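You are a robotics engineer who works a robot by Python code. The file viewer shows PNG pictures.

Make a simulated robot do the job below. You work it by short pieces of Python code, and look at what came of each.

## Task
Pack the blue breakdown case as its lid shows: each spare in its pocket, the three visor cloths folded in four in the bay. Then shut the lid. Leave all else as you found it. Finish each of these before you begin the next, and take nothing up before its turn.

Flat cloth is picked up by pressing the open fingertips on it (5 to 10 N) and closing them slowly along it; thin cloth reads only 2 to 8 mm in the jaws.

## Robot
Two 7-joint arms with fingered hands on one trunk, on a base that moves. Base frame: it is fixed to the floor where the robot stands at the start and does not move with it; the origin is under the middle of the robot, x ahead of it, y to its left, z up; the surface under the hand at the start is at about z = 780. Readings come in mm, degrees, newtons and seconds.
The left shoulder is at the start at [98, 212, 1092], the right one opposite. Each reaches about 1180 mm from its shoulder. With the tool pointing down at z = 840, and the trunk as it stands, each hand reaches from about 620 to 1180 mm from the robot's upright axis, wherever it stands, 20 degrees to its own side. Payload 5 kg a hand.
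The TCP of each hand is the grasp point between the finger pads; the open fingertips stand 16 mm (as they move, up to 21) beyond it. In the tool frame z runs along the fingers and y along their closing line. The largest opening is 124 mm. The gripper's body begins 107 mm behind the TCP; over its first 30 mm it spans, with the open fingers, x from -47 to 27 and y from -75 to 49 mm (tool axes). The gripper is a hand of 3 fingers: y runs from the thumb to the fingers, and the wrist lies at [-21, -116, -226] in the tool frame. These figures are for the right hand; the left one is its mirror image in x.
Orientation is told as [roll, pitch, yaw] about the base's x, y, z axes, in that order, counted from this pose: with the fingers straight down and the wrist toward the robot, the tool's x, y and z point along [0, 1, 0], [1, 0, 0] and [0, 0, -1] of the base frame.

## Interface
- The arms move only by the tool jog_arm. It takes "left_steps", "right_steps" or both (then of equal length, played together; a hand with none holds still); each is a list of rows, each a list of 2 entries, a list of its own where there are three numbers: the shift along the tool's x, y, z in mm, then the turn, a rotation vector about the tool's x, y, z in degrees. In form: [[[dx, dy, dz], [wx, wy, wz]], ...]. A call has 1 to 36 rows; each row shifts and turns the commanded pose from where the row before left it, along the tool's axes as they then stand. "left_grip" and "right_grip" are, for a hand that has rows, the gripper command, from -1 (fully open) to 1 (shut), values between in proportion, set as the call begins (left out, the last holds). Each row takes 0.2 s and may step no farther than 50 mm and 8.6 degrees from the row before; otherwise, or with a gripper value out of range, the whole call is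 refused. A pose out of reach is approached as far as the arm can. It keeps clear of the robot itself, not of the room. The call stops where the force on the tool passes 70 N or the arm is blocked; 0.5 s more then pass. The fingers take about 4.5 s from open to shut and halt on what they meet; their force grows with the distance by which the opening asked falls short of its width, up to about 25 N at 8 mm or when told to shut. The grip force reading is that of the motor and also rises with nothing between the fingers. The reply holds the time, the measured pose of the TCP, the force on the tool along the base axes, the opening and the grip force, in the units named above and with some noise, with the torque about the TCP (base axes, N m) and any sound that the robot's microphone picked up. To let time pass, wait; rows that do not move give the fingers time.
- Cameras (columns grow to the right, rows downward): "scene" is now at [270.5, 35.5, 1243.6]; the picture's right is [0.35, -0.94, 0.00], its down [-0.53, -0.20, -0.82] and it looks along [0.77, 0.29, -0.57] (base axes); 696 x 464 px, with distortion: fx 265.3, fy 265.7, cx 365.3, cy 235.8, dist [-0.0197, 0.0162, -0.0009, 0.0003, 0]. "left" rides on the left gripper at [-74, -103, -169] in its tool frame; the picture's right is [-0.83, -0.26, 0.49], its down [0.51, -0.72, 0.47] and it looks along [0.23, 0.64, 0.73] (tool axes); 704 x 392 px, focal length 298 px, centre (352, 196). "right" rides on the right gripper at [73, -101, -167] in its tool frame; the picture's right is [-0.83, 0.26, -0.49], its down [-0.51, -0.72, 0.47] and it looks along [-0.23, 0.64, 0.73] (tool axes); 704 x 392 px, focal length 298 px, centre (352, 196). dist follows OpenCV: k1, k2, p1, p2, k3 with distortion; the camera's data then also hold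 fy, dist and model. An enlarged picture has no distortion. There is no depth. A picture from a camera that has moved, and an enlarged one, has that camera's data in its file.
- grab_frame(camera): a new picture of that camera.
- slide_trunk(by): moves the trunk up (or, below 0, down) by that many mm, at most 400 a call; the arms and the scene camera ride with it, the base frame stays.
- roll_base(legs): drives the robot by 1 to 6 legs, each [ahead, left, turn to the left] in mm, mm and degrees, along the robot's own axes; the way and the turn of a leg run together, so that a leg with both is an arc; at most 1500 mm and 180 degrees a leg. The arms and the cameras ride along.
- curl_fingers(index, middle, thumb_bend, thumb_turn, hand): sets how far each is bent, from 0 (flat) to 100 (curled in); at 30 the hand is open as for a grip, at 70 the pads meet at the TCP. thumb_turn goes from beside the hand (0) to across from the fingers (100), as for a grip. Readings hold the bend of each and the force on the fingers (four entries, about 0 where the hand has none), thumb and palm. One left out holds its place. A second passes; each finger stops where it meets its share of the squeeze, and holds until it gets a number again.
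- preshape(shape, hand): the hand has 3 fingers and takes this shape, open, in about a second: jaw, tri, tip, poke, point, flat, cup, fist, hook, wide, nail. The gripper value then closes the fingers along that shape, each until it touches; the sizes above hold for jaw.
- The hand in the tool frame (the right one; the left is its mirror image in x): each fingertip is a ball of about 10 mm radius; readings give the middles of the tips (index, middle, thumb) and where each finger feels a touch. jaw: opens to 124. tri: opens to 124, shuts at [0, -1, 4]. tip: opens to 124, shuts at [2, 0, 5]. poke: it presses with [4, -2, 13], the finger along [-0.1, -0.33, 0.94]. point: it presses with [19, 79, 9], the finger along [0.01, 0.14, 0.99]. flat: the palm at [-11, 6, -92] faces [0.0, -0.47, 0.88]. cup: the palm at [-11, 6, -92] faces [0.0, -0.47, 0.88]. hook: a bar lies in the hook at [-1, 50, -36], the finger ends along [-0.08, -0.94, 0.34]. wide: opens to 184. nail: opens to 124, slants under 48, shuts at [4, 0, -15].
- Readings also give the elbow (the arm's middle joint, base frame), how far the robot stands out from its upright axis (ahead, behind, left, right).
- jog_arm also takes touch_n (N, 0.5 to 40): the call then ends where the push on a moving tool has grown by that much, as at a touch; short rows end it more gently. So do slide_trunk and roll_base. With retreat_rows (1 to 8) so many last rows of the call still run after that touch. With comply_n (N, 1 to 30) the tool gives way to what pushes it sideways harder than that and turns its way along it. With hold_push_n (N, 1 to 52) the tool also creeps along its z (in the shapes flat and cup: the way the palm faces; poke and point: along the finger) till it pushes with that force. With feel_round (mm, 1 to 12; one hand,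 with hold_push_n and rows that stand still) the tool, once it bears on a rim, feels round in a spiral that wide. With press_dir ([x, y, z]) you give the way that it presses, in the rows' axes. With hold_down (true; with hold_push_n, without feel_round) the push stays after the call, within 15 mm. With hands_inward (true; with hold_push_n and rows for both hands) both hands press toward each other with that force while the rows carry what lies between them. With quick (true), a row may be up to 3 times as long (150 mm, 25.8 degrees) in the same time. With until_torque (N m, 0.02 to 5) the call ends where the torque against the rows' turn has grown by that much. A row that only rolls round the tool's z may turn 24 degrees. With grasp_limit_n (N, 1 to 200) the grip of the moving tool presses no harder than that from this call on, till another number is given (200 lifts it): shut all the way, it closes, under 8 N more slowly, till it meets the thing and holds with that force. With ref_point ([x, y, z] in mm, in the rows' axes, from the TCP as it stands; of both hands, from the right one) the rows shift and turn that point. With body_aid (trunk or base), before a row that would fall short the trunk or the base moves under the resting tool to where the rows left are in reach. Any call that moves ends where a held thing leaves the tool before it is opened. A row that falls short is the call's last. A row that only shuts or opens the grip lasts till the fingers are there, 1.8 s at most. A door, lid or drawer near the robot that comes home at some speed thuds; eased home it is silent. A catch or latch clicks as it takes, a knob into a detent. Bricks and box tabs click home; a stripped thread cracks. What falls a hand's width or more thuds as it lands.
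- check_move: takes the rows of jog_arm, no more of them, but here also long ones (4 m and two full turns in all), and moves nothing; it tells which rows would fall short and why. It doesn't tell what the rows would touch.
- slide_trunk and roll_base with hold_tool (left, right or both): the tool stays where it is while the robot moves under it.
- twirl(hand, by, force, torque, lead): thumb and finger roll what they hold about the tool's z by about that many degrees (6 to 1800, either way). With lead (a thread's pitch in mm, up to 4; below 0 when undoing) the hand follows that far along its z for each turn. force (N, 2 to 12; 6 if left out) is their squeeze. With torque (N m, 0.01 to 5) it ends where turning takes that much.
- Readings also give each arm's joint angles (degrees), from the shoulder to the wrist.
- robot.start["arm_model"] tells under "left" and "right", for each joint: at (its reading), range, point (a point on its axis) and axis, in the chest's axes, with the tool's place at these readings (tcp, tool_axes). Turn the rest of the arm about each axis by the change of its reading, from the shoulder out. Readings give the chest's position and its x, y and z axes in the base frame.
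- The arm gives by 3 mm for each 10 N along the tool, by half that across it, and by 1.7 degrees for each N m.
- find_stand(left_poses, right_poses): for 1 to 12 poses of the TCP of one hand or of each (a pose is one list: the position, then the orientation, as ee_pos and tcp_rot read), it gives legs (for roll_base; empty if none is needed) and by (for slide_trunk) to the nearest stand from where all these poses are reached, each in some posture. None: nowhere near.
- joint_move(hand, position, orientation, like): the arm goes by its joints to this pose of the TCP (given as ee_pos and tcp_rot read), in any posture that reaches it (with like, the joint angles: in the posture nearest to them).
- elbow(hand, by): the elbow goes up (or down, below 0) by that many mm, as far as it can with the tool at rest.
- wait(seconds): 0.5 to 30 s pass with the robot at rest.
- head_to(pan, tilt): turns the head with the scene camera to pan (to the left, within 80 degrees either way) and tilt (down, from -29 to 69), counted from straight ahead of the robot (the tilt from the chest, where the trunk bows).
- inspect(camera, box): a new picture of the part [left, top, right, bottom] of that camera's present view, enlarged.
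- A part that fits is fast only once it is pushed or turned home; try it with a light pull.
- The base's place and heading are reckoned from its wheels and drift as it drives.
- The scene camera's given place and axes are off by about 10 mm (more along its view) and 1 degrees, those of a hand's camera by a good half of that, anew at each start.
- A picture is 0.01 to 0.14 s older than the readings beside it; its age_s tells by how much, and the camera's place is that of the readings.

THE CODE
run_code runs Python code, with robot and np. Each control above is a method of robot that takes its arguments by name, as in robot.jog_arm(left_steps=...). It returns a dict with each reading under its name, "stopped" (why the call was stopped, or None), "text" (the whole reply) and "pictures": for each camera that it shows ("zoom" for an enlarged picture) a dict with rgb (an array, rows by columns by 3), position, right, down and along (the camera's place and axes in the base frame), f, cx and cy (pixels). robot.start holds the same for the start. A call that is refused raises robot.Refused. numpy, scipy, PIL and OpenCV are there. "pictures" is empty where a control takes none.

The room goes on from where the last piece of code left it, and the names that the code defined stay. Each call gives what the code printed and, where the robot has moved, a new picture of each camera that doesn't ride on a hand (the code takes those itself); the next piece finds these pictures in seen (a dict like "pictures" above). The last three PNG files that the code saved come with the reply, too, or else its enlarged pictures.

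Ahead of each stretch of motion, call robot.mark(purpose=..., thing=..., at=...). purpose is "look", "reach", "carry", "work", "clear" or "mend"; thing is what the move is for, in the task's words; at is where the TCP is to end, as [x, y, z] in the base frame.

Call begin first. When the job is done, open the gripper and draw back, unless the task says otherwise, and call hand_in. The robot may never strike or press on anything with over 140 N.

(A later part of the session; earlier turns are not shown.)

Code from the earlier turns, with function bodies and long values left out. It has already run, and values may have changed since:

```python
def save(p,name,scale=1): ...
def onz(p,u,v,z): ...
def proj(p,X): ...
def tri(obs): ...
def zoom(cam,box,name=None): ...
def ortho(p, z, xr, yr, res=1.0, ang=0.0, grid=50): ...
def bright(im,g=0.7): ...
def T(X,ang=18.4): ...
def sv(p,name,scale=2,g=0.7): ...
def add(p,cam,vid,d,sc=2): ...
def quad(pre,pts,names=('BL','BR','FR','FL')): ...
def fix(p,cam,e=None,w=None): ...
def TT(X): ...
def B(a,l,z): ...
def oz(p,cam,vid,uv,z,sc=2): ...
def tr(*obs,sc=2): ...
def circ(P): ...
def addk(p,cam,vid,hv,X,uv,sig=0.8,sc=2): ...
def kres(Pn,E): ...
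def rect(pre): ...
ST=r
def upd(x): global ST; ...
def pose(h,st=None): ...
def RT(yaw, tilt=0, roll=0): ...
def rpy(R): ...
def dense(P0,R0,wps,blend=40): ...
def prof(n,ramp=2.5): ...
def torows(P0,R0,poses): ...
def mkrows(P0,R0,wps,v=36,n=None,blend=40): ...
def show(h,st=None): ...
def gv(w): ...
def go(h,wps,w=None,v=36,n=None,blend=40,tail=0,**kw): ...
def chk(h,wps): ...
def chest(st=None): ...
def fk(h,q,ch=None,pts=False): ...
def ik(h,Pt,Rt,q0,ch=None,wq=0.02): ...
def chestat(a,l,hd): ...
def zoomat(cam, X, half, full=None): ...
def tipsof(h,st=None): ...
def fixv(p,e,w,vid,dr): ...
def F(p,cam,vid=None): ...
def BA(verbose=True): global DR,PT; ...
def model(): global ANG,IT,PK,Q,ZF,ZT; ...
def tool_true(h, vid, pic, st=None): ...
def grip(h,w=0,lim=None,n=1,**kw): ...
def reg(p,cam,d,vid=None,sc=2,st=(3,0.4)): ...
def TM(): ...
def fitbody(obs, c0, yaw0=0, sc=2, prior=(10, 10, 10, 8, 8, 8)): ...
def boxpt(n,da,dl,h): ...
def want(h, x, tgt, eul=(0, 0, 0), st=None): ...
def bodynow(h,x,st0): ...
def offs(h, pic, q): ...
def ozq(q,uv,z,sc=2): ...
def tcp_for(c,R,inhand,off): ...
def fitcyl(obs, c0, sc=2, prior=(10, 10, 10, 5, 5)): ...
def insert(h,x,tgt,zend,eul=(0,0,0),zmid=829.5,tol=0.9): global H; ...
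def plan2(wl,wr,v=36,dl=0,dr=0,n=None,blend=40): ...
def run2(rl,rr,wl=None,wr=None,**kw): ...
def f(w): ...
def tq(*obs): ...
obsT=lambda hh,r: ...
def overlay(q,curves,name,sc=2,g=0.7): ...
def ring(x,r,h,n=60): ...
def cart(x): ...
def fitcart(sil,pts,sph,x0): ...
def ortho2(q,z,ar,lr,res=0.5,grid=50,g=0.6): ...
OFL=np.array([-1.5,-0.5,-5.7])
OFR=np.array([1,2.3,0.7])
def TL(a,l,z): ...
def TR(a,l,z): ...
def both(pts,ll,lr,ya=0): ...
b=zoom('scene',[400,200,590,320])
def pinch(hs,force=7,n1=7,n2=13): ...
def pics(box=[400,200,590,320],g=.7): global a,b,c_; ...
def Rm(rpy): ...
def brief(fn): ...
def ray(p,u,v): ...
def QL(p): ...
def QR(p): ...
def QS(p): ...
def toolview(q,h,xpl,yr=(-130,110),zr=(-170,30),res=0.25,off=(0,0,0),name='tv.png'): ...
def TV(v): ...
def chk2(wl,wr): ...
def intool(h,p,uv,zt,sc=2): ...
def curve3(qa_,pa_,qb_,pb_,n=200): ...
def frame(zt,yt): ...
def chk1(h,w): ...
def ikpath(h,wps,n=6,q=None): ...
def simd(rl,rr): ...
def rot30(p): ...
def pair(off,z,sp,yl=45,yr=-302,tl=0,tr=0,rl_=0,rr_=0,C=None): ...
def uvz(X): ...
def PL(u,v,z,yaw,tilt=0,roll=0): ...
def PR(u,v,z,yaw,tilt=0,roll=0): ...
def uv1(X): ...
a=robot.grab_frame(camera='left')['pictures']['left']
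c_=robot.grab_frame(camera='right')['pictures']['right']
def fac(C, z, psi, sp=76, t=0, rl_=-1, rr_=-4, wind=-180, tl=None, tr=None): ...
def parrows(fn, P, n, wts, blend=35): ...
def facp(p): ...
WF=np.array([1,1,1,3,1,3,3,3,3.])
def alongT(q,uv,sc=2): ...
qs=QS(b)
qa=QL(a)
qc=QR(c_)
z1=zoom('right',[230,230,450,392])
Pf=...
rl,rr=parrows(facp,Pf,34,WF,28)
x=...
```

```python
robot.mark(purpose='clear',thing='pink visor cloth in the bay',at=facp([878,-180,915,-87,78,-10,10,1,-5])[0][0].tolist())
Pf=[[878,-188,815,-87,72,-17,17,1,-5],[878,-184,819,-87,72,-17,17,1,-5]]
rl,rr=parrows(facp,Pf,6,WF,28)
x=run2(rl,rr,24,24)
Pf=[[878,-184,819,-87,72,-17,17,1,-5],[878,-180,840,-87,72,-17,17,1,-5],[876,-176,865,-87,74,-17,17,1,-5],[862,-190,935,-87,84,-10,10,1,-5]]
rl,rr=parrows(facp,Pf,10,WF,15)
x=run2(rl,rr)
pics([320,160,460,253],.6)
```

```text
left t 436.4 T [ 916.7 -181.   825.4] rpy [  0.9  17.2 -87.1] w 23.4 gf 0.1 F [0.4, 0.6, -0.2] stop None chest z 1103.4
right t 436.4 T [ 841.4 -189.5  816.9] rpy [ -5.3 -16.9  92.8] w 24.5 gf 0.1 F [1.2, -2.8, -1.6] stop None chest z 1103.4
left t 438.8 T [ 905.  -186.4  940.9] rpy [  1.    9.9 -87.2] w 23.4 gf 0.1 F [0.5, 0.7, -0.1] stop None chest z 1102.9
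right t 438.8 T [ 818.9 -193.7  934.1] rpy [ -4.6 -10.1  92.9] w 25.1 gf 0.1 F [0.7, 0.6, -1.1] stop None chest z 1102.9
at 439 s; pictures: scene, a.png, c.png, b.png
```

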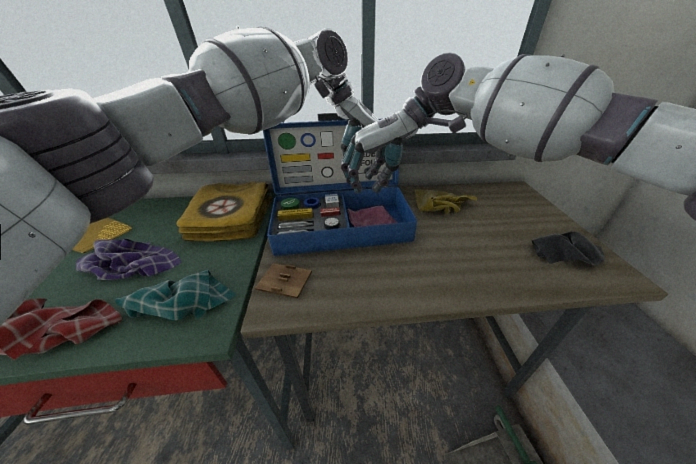

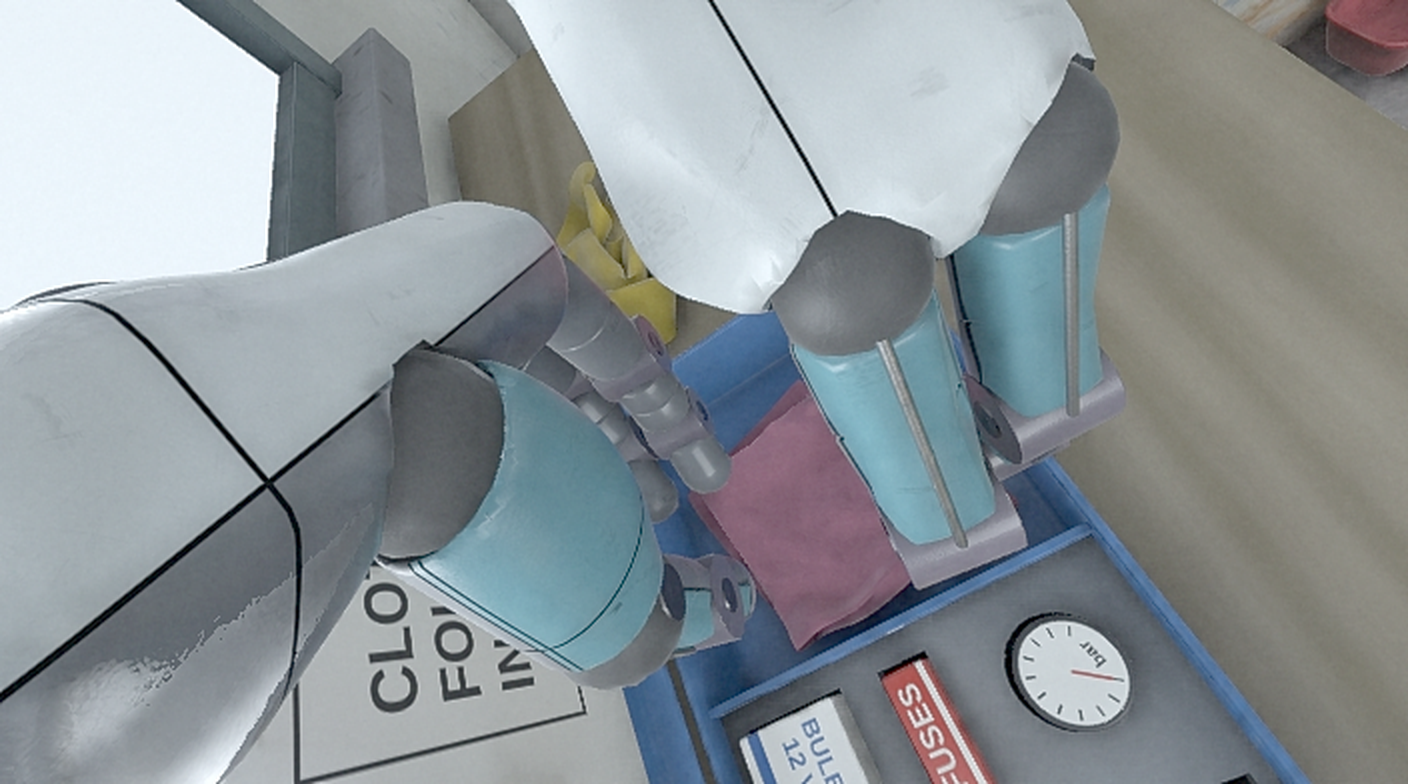

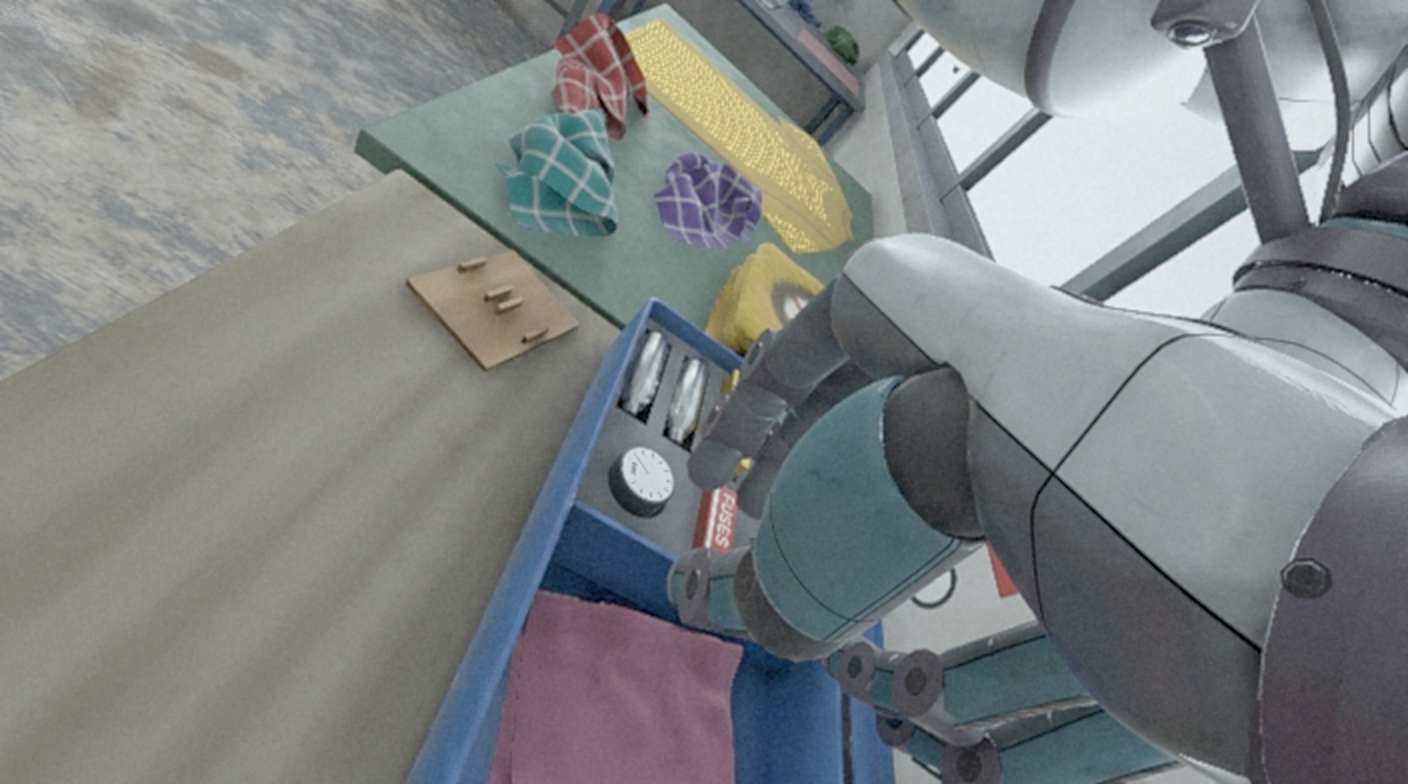

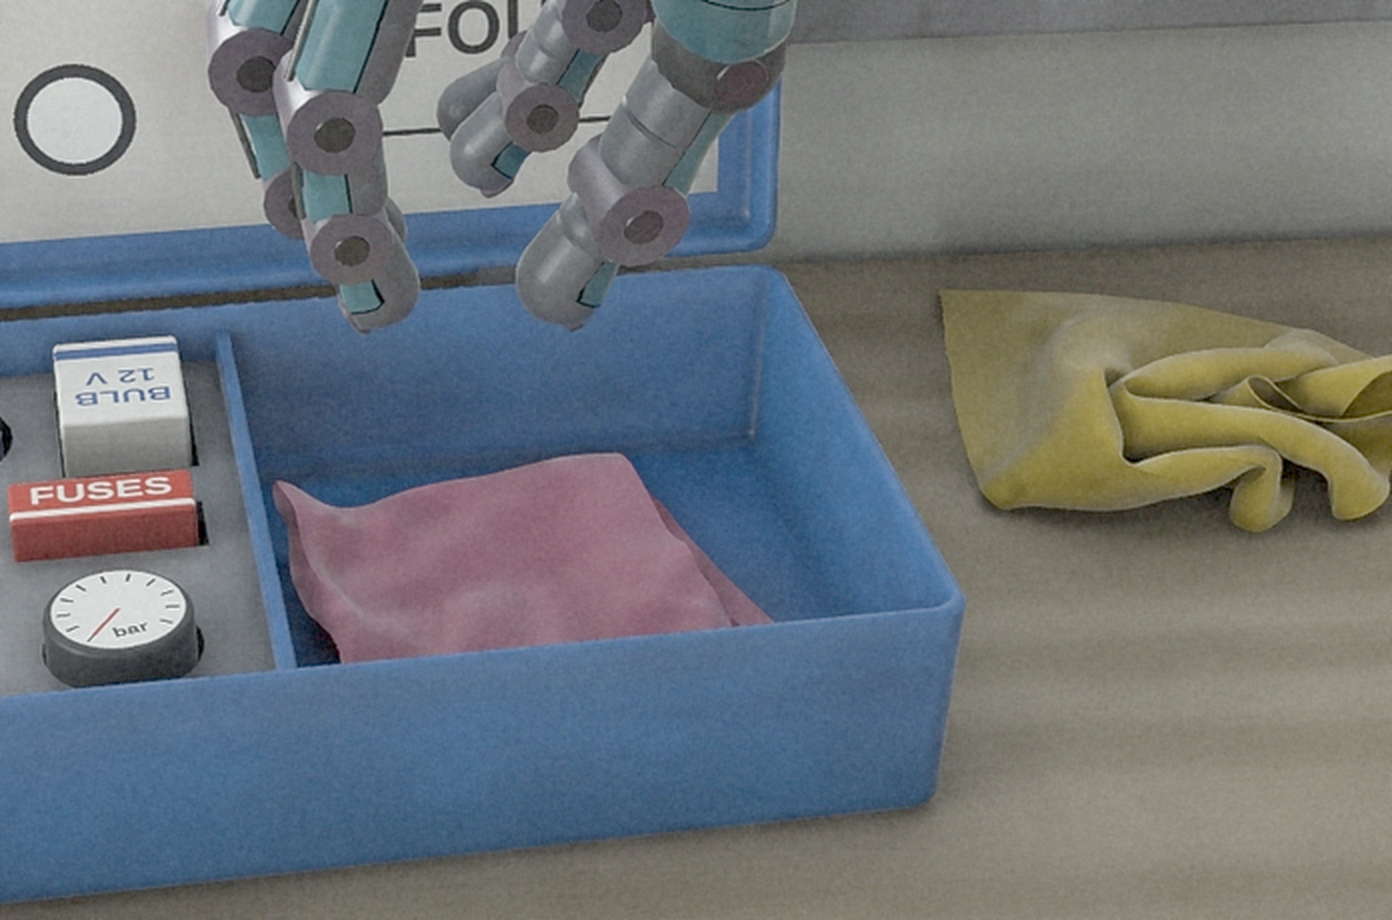

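```python
zy=zoom('scene',[405,175,485,228]);sv(zy,'y.png',2,.6)
zg=zoom('scene',[520,215,615,278]);sv(zg,'g.png',2,.4)
zl=zoom('left',[240,60,400,190]);sv(zl,'l.png',1.5,.6)
s=robot.grab_frame(camera='scene')['pictures']['scene'];qS=QS(s)
for uv in [(487,322),(560,380),(660,455)]: print('skirt',TT(onz(qS,*uv,80)))
print('table BR',TT(onz(qS,517,182,779)),'FR',TT(onz(qS,667,295,779)))
print(ST['right_elbow'],TT(ST['right_elbow']),TT(ST['left_elbow']));print([k for k in ST.keys()]);print(ST['text'][-900:])
```

```text
skirt [ 966.9 -812.2   80. ]
skirt [ 671.9 -987.    80. ]
skirt [  422.6 -1151.2    80. ]
table BR [1096.8 -781.7  779. ] FR [ 565.3 -807.8  779. ]
[583.8, -475.1, 1098.8] [ 463.3 -593.2 1098.8] [ 575.6  162.6 1118. ]
['stopped', 'text', 'time_s', 'left_ee_pos', 'left_tcp_rot', 'left_ft_force', 'left_ft_torque', 'left_grip_width', 'left_finger_force', 'left_shape', 'left_bend', 'left_finger forces', 'left_fingertips', 'left_joint angles', 'left_elbow', 'right_ee_pos', 'right_tcp_rot', 'right_ft_force', 'right_ft_torque', 'right_grip_width', 'right_finger_force', 'right_shape', 'right_bend', 'right_finger forces', 'right_fingertips', 'right_joint angles', 'right_elbow', "left joints allow a turn about the tool's z of", "right joints allow a turn about the tool's z of", 'trunk travel left (down, up)', 'robot x, y, heading', 'stands out', 'chest position', 'chest axes', 'head pan, tilt', 'stops so far', 'pictures']
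ight_ee_pos: [841.5, -6.4, 934.1]
right_tcp_rot: [-4.6, -10.1, 105.8]
right_ft_force: [0.7, 0.6, -1.1]
right_ft_torque: [0.04, 0.14, 0.08]
right_grip_width: 25.1
right_finger_force: 0.1
right_shape: jaw
right_bend: [62.0, 62.0, 62.0, 100.0]
right_finger forces: [0.0, 0.1, 0.0, 0.0, 0.0, 0.0]
right_fingertips: [[8.9, 21.8, 4.8], [-15.9, 21.9, 4.8], [0.0, -23.3, 2.6]]
right_joint angles: [126.5, 32.2, -85.3, 76.2, -52.9, 65.3, 117.6]
right_elbow: [583.8, -475.1, 1098.8]
left joints allow a turn about the tool's z of: [40.0, -80.0]
right joints allow a turn about the tool's z of: [40.0, -90.0]
trunk travel left (down, up): [-281.0, 283.0]
robot x, y, heading: [7.9, -111.4, 7.5]
stands out: [990.0, 300.0, 410.0, 520.0]
chest position: [91.0, -100.3, 1102.9]
chest axes: [[0.8029, 0.1061, -0.5866], [-0.1311, 0.9914, -0.0001], [0.5815, 0.077, 0.8099]]
head pan, tilt: [0.0, 38.0]
stops so far: 1
at 439 s; pictures: y.png, g.png, l.png
```

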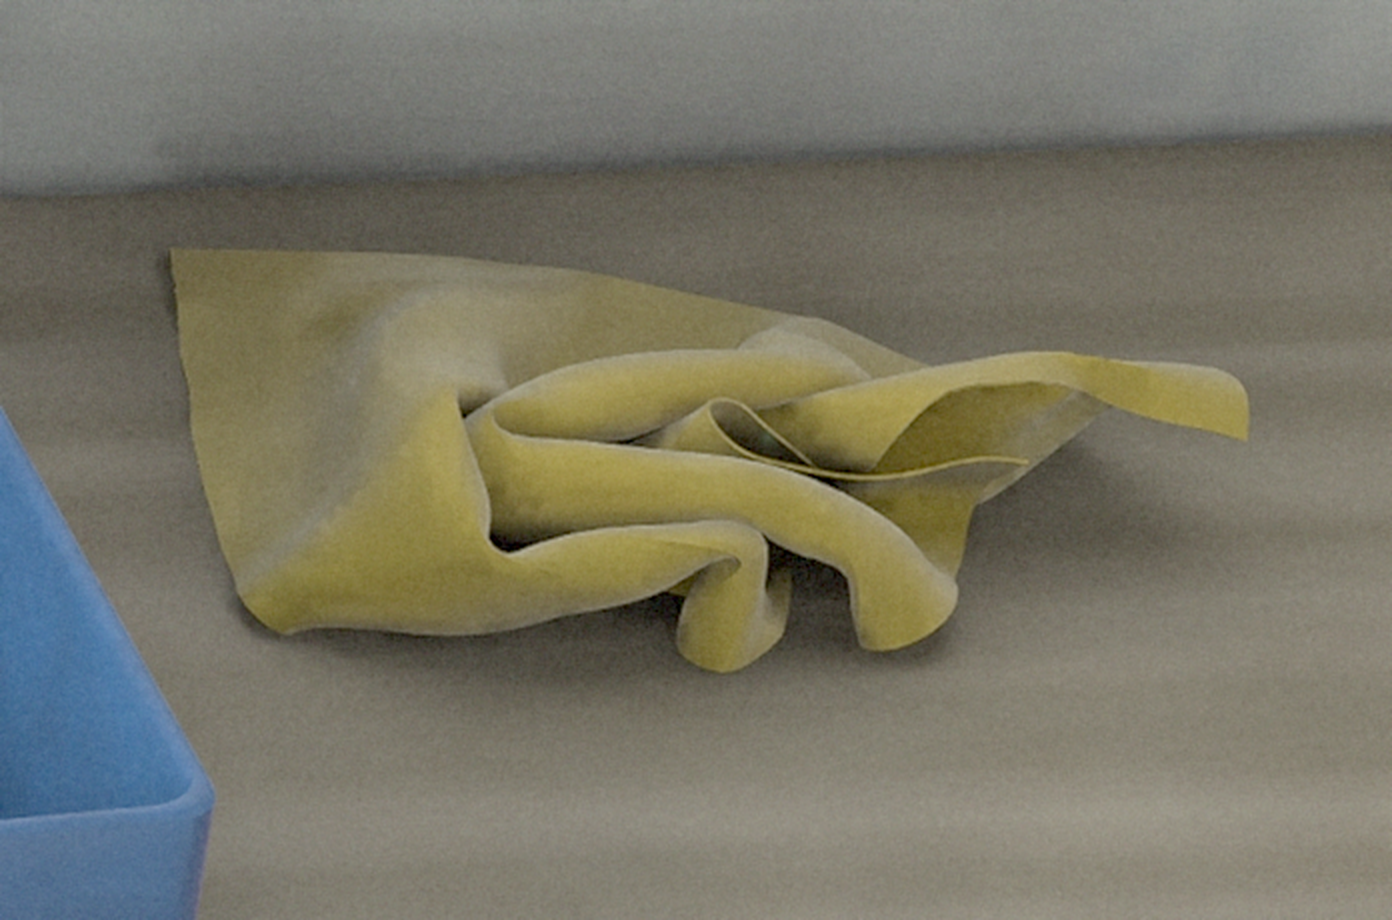

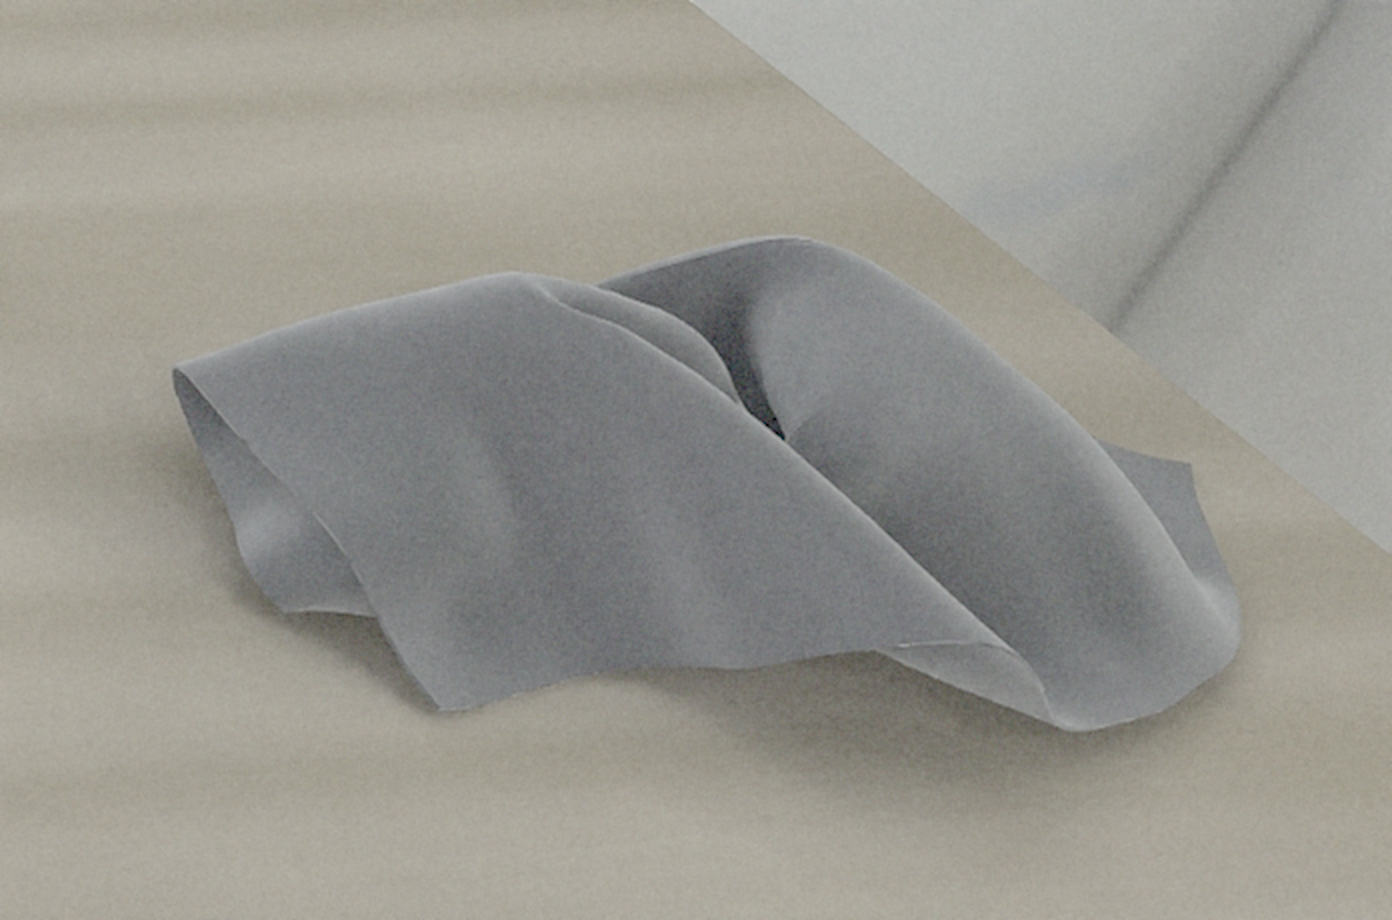

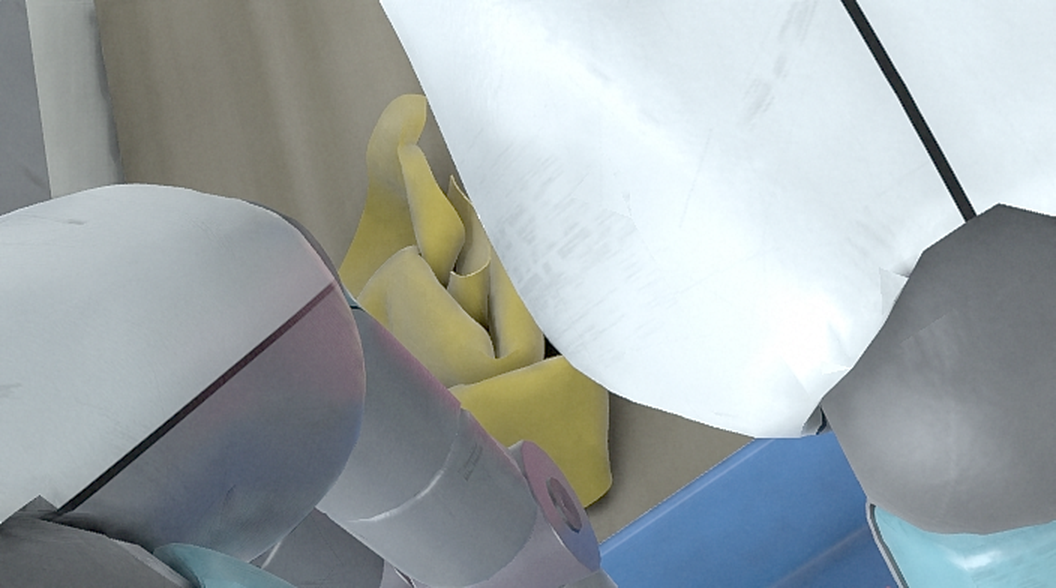

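```python
qy=QS(zy);ql_=QL(zl);k=2/1.5
S=lambda u,v:(u*k,v*k)
print('T',tq((qy,(1028,462)),(ql_,S(452,175))))
print('edge from T',curve3(qy,[(985,459),(930,468),(860,478),(800,468),(750,455),(712,410)],ql_,[S(452,175),S(465,200),S(480,230),S(488,255),S(487,268),S(475,276),S(455,273)]))
print('R-edge',curve3(qy,[(1080,385),(1000,384),(940,392),(900,430),(875,465)],ql_,[S(415,145),S(440,185),S(462,220),S(463,250),S(450,272)]))
for z in (790,800,810,820): print('R',ozq(qy,(1248,440),z),'arch',ozq(qy,(1220,368),z+10))
o,d=ray(qS,522,160);o1=np.array(TT(o));d1=(np.array(TT(o+1000*d))-o1)/1000
for aa in (1110,1150,1200): print('corner',np.round(o1+d1*(aa-o1[0])/d1[0]))
sv(s,'s.png',2,.6)
```

```text
T (array([ 945.4, -511.3,  801. ]), [0.2, 0.2])
edge from T [([944.0, -502.0, 803.0], 0.1, [611.0, 249.0]), ([943.0, -492.0, 802.0], 0.0, [625.0, 276.0]), ([943.0, -479.0, 801.0], 0.0, [641.0, 309.0]), ([942.0, -467.0, 805.0], 0.0, [648.0, 331.0]), ([942.0, -457.0, 808.0], 0.0, [650.0, 352.0]), ([936.0, -445.0, 821.0], 0.0, [651.0, 341.0])]
R-edge [([950.0, -520.0, 814.0], 0.0, [555.0, 195.0]), ([947.0, -503.0, 817.0], 0.1, [571.0, 222.0]), ([945.0, -491.0, 817.0], 0.1, [587.0, 248.0]), ([945.0, -486.0, 809.0], 0.1, [608.0, 281.0]), ([950.0, -485.0, 799.0], 0.0, [617.0, 315.0])]
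R [ 966.2 -564.7  790. ] arch [ 975.8 -560.9  800. ]
R [ 950.2 -554.8  800. ] arch [ 959.2 -550.8  810. ]
R [ 934.2 -544.9  810. ] arch [ 942.6 -540.8  820. ]
R [ 918.2 -535.   820. ] arch [ 926.  -530.8  830. ]
corner [1110. -779.  858.]
corner [1150. -809.  841.]
corner [1200. -847.  819.]
at 439 s; pictures: s.png
```

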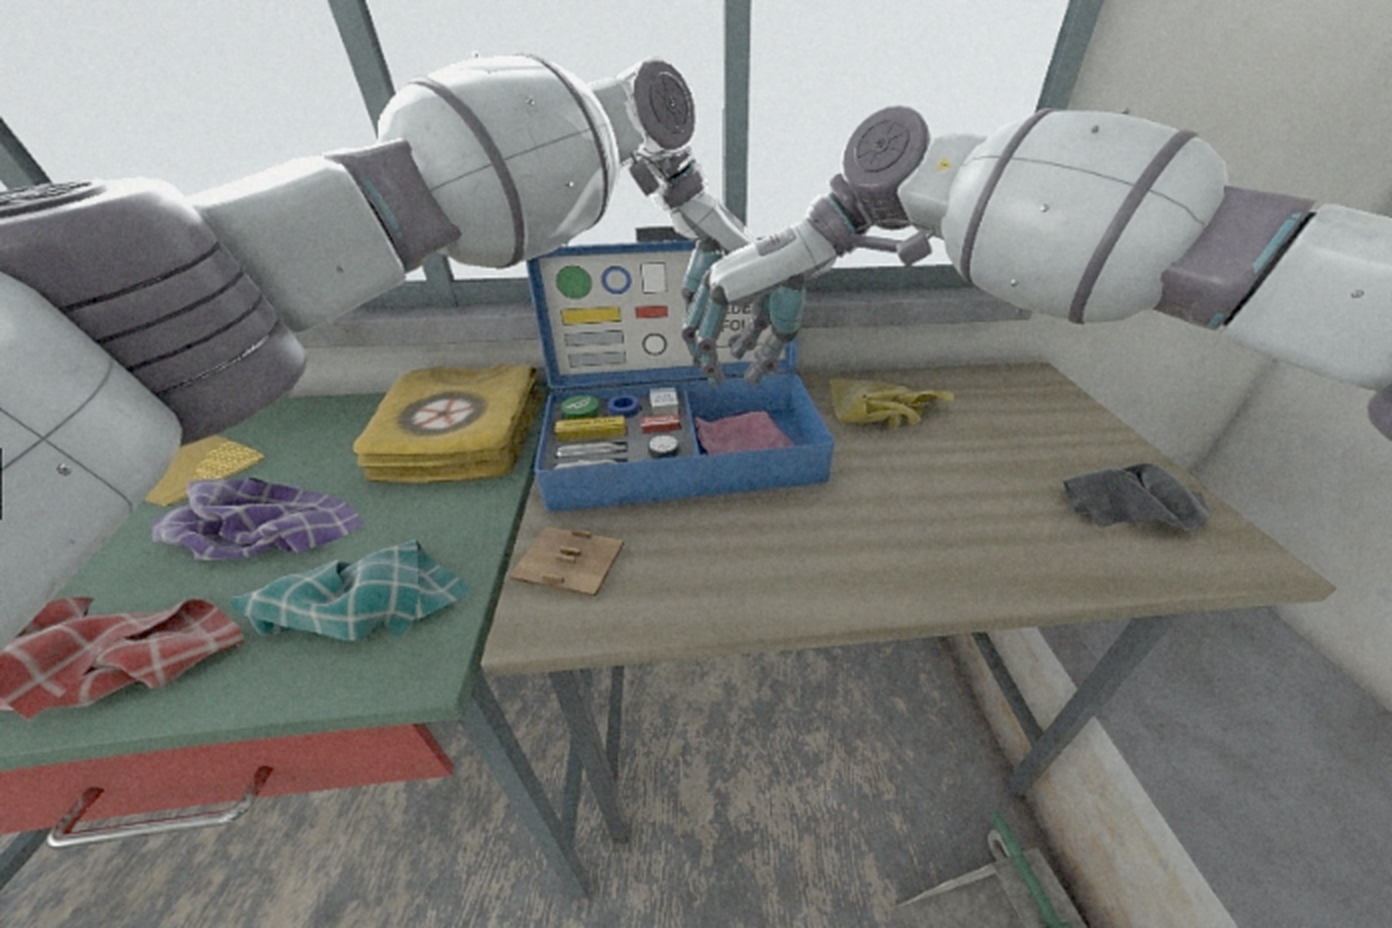

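```python
o,d=ray(qS,625,210);o1=np.array(TT(o));d1=(np.array(TT(o+1000*d))-o1)/1000
print('room corner',np.round(o1+d1*(1120-o1[0])/d1[0]))
wr=[(TR(815,-330,950),RT(-285,5,-2)),(TR(890,-555,895),RT(-326,0,0))]
wl=[(TL(860,-190,965),RT(-70,0,-5)),(TL(760,-250,960),RT(-25,0,-35)),(TL(690,-320,935),RT(15,0,-60))]
rl,rr=plan2(wl,wr,v=38,dl=3)
x=robot.check_move(left_steps=rl,right_steps=rr);print(len(rl),simd(rl,rr),[l for l in x['text'].split('\n') if 'fingertips' not in l])
ikpath('left',wl);ikpath('right',wr+[(TR(945,-520,800),RT(-330,0,0)),(TR(945,-520,800),RT(-340,0,0))]);
```

```text
room corner [ 1120. -1355.   604.]
22 [(85, 235), (91, 251), (110, 276), (135, 301), (158, 322), (180, 340), (207, 356), (234, 367), (261, 377), (290, 388), (321, 401), (338, 407), (342, 405), (338, 399), (334, 395), (328, 391), (323, 386), (319, 382), (316, 378), (313, 375), (312, 373), (311, 373)] ['every row is in reach']
   [128.  28. -80.  73. 105. -68. -20.] 0.0
   [126.  39. -84. 102.  85. -47.  57.] 0.0
   [103.  32. -73. 125.  19. -69. 134.] 0.0
   [131.  44. -89.  81. -58.  64. 131.] 0.0
   [132.  49. -98.  68. -69.  55. 153.] 0.0
   [126.  41. -99.  58. -71.  47. 155.] 0.0
   [ 133.   41. -113.   63.  -71.   39.  171.] 0.0
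at 439 s; pictures: scene
```

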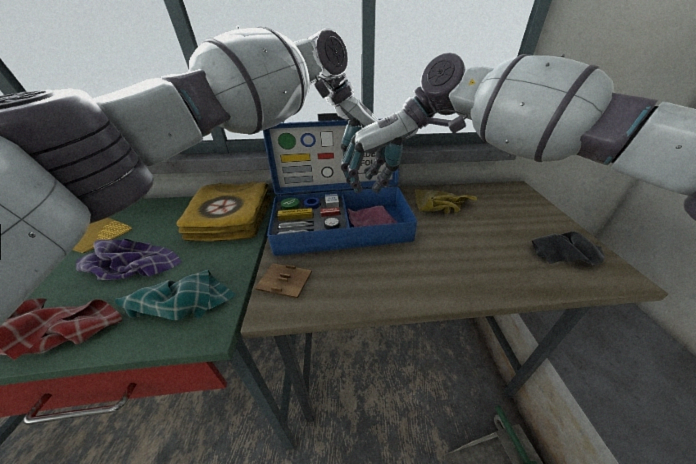

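```python
robot.mark(purpose='reach',thing='yellow visor cloth, a free corner',at=wr[-1][0].tolist())
x=run2(rl,rr,36,24)
pics([405,175,485,228],.6)
print(ST['left_joint angles'],ST['right_joint angles'])
```

```text
left t 443.7 T [ 690.9 -319.9  940.5] rpy [-59.9   0.   15.1] w 33.7 gf 0.0 F [0.2, 0.6, -0.3] stop None chest z 1103.7
right t 443.7 T [ 890.3 -557.2  895.2] rpy [ 0.2 -0.1 34.2] w 25.1 gf 0.1 F [0.3, 0.1, -0.8] stop None chest z 1103.7
[108.8, 33.5, -79.5, 124.7, 18.9, -67.4, 139.6] [132.6, 49.2, -98.3, 67.2, -68.5, 54.8, 152.8]
at 444 s; pictures: scene, a.png, c.png, b.png
```

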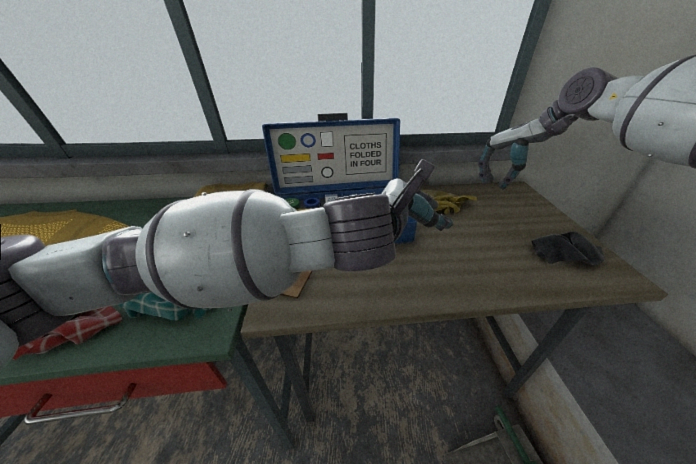

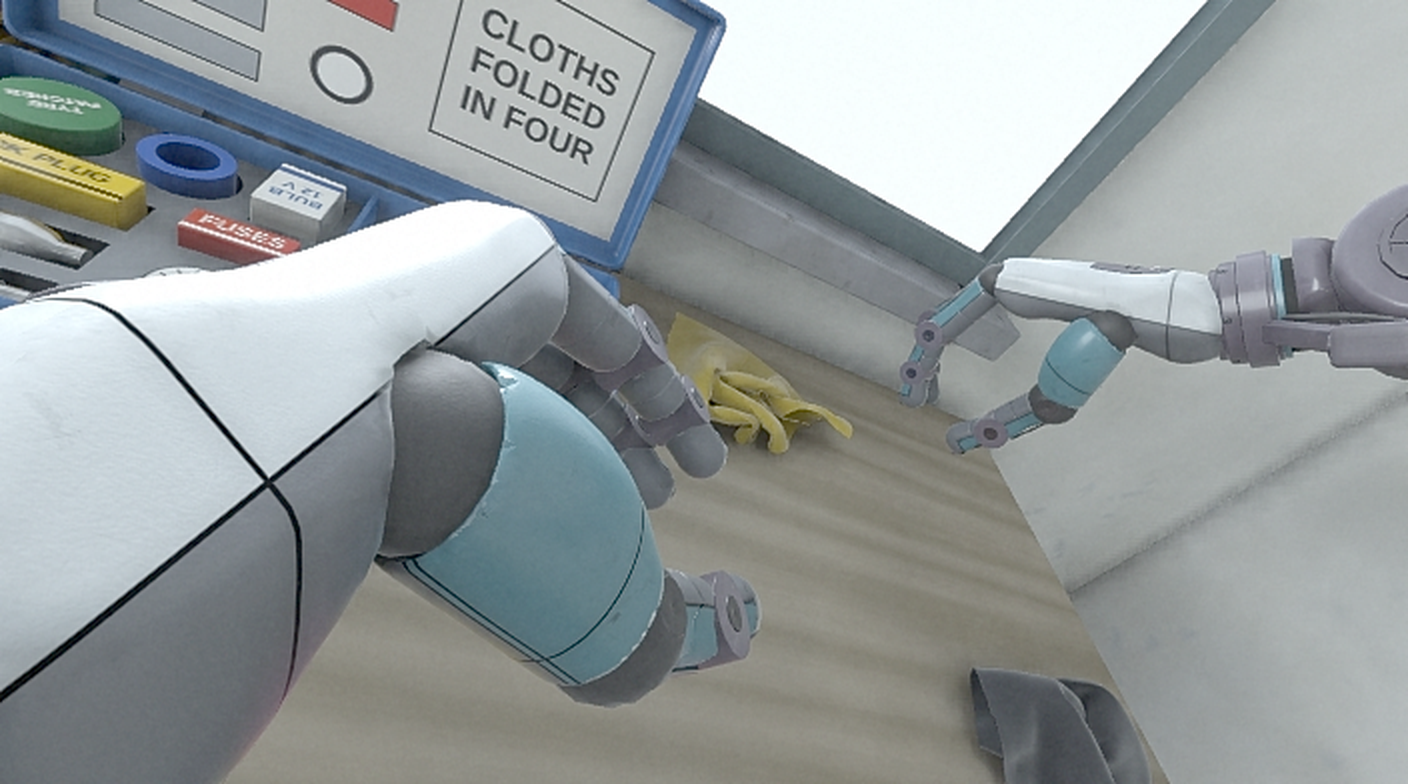

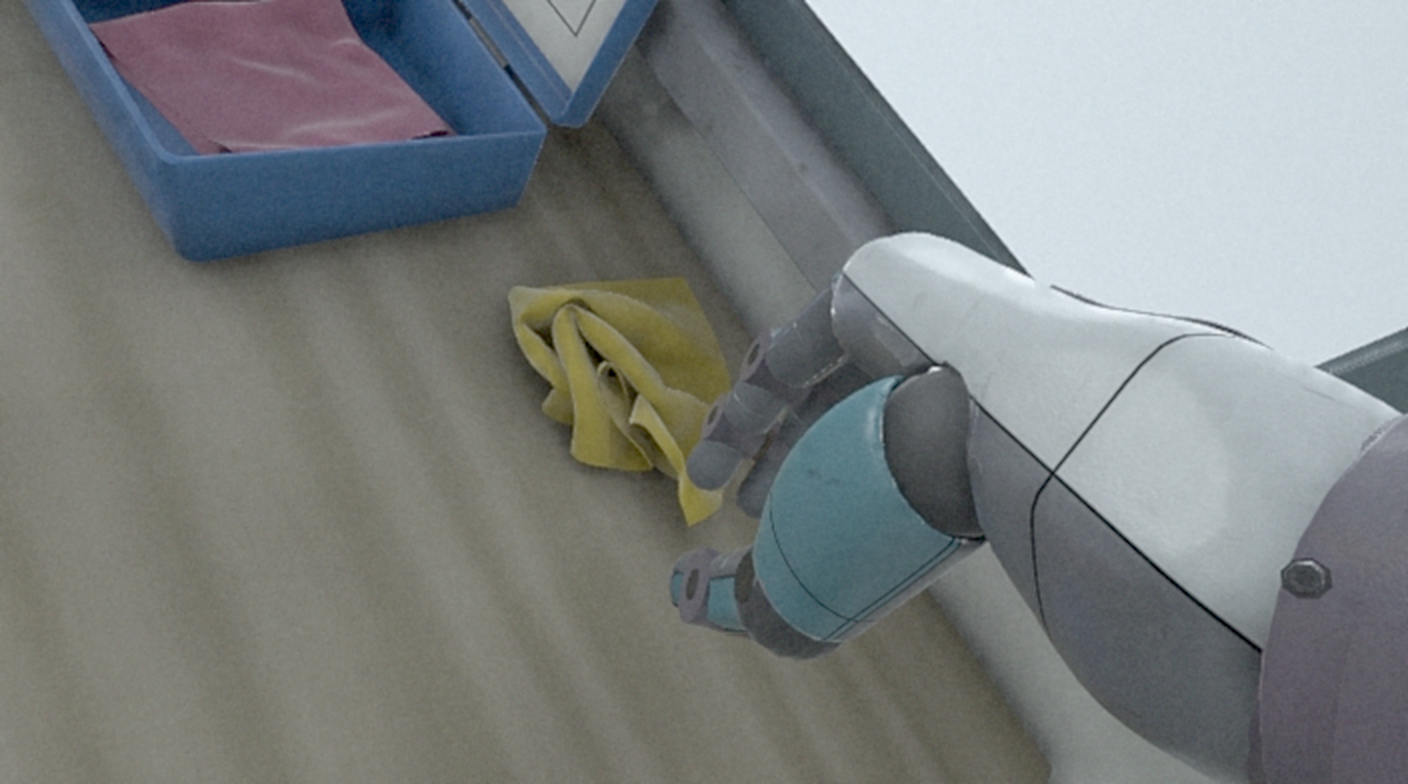

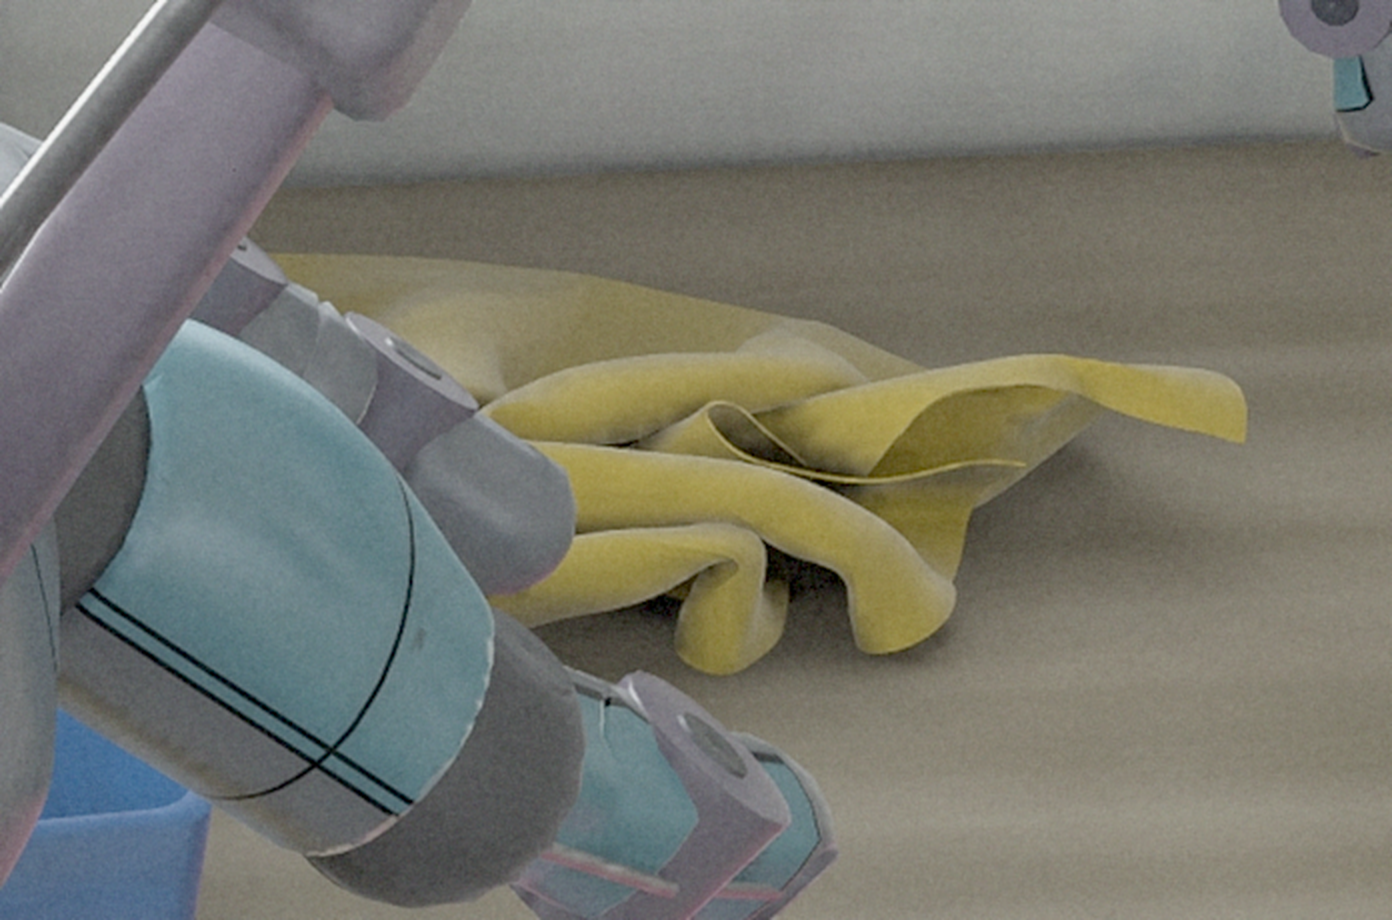

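```python
zr=zoom('right',[280,175,400,275]);sv(zr,'r.png',2,.6)
zl=zoom('left',[350,175,440,240]);sv(zl,'l.png',2,.6)
print(zr['rgb'].shape,zl['rgb'].shape)
```

```text
(392, 704, 3) (392, 704, 3)
at 444 s; pictures: r.png, l.png
```

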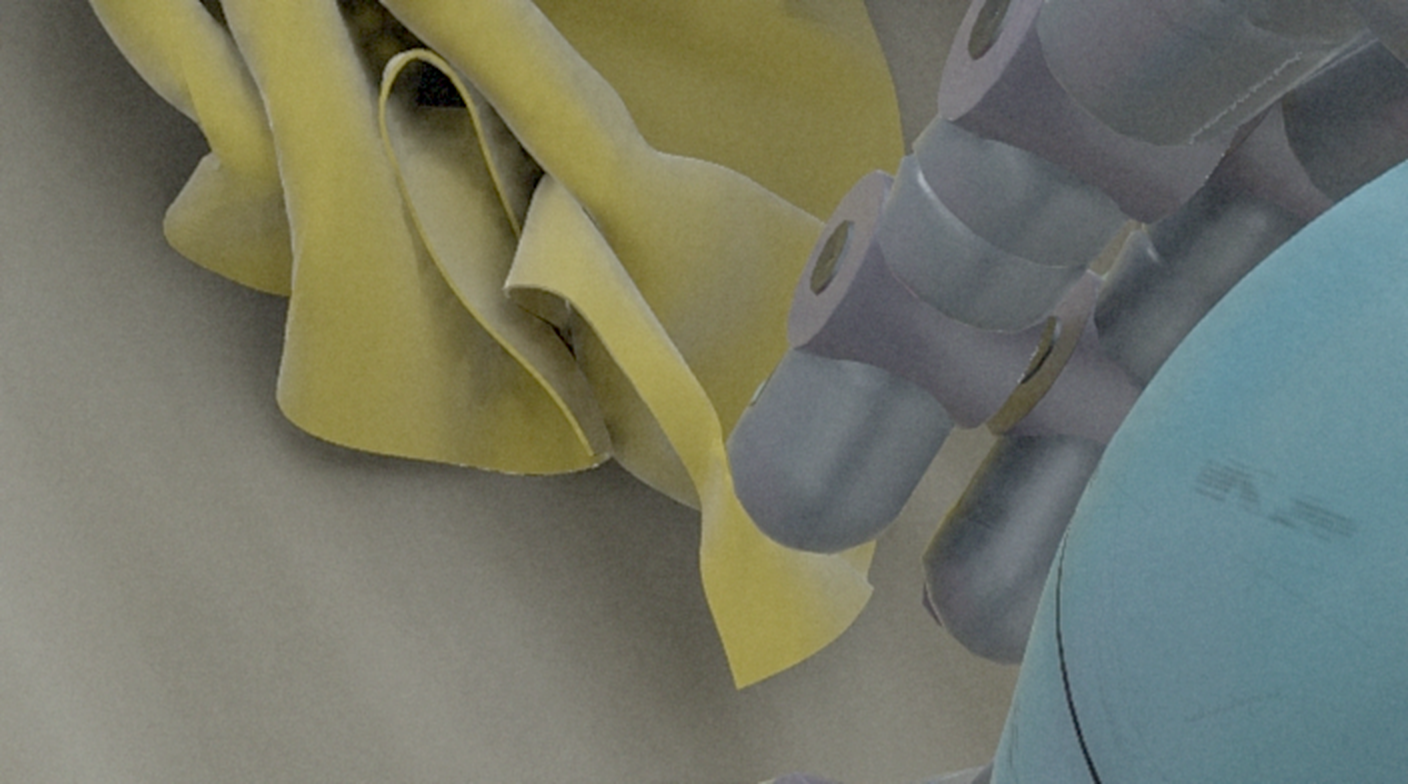

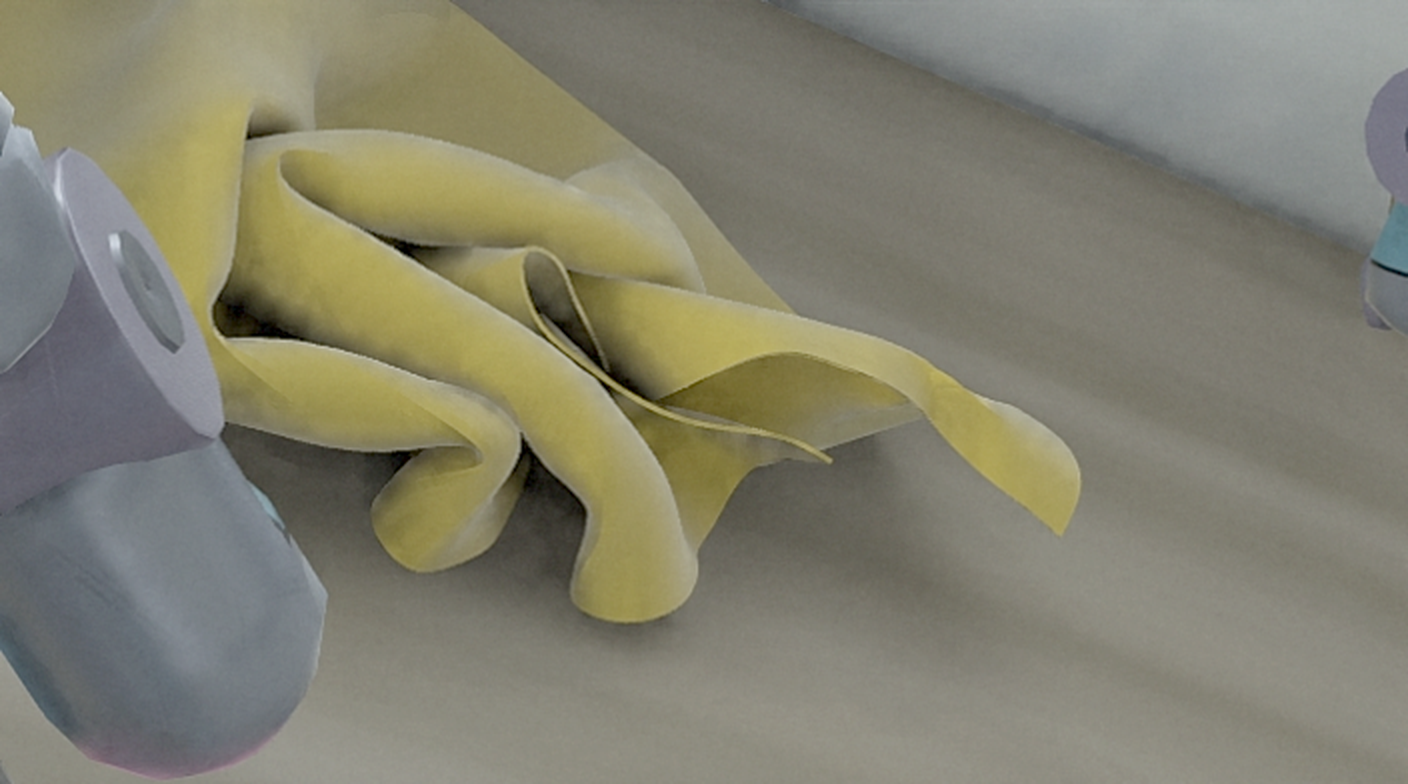

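```python
qr_=QR(zr);ql_=QL(zl);qs=QS(b)
print('R',tq((qr_,(739,688)),(ql_,(1061,534))),tq((qr_,(739,688)),(qs,(1245,442))))
print('T',tq((qr_,(592,457)),(ql_,(831,461))),tq((qr_,(592,457)),(qs,(1025,465))))
print('front hem');[print(r) for r in curve3(qr_,[(720,635),(702,560),(702,510),(670,440),(600,330),(555,292),(508,290)],ql_,[(1061,534),(1000,488),(950,445),(915,405),(870,370),(800,353),(740,365),(690,385),(655,400)])]
print('rear hem');[print(r) for r in curve3(qr_,[(780,670),(820,645),(855,615),(872,588)],ql_,[(1061,534),(1075,505),(1081,480),(1070,450),(1045,425),(1010,405)])]
print('T hem');[print(r) for r in curve3(qr_,[(560,410),(520,358),(470,305),(420,230),(385,120),(420,52)],ql_,[(831,461),(790,440),(720,426),(660,410),(600,375),(545,325),(524,270),(540,250)])]
print('T side');[print(r) for r in curve3(qr_,[(540,473),(450,464),(350,447),(280,405)],ql_,[(831,461),(790,460),(752,468),(725,505),(700,550),(690,595),(640,622),(580,610)])]
print('rear base',ozq(qr_,(612,458),780),ozq(qr_,(695,505),785),ozq(ql_,(820,447),780),ozq(ql_,(915,420),795))
```

```text
R (array([ 935.3, -548.2,  809.8]), [0.8, 0.8]) (array([ 938.1, -547.6,  807.5]), [0.4, 0.4])
T (array([ 938.4, -510.6,  805.2]), [0.7, 0.7]) (array([ 941.3, -509.4,  802.9]), [0.6, 0.6])
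front hem
([938.0, -541.0, 810.0], 0.0, [1014.0, 499.0])
([941.0, -531.0, 812.0], 0.1, [966.0, 458.0])
([945.0, -525.0, 813.0], 0.0, [931.0, 424.0])
([943.0, -515.0, 817.0], 0.0, [894.0, 389.0])
([942.0, -497.0, 819.0], 0.3, [804.0, 354.0])
([935.0, -492.0, 824.0], 0.8, [801.0, 353.0])
([924.0, -490.0, 831.0], 0.0, [832.0, 361.0])
rear hem
([940.0, -549.0, 815.0], 0.0, [1079.0, 487.0])
([947.0, -549.0, 816.0], 0.0, [1070.0, 450.0])
([958.0, -548.0, 811.0], 0.0, [1030.0, 417.0])
([963.0, -547.0, 809.0], 1.2, [1011.0, 406.0])
T hem
([939.0, -502.0, 805.0], 0.0, [779.0, 438.0])
([940.0, -492.0, 802.0], 0.0, [715.0, 425.0])
([936.0, -483.0, 804.0], 0.0, [671.0, 413.0])
([933.0, -471.0, 808.0], 0.0, [616.0, 384.0])
([935.0, -456.0, 813.0], 0.0, [543.0, 319.0])
([940.0, -451.0, 821.0], 0.5, [539.0, 251.0])
T side
([943.0, -506.0, 786.0], 0.0, [723.0, 508.0])
([931.0, -499.0, 787.0], 0.1, [700.0, 550.0])
([915.0, -491.0, 792.0], 0.0, [691.0, 590.0])
([905.0, -484.0, 800.0], 0.0, [691.0, 590.0])
rear base [ 959.1 -507.8  780. ] [ 963.9 -520.9  785. ] [ 973.6 -533.5  780. ] [ 968.9 -540.3  795. ]
at 444 s; pictures: none, as the robot has not moved
```

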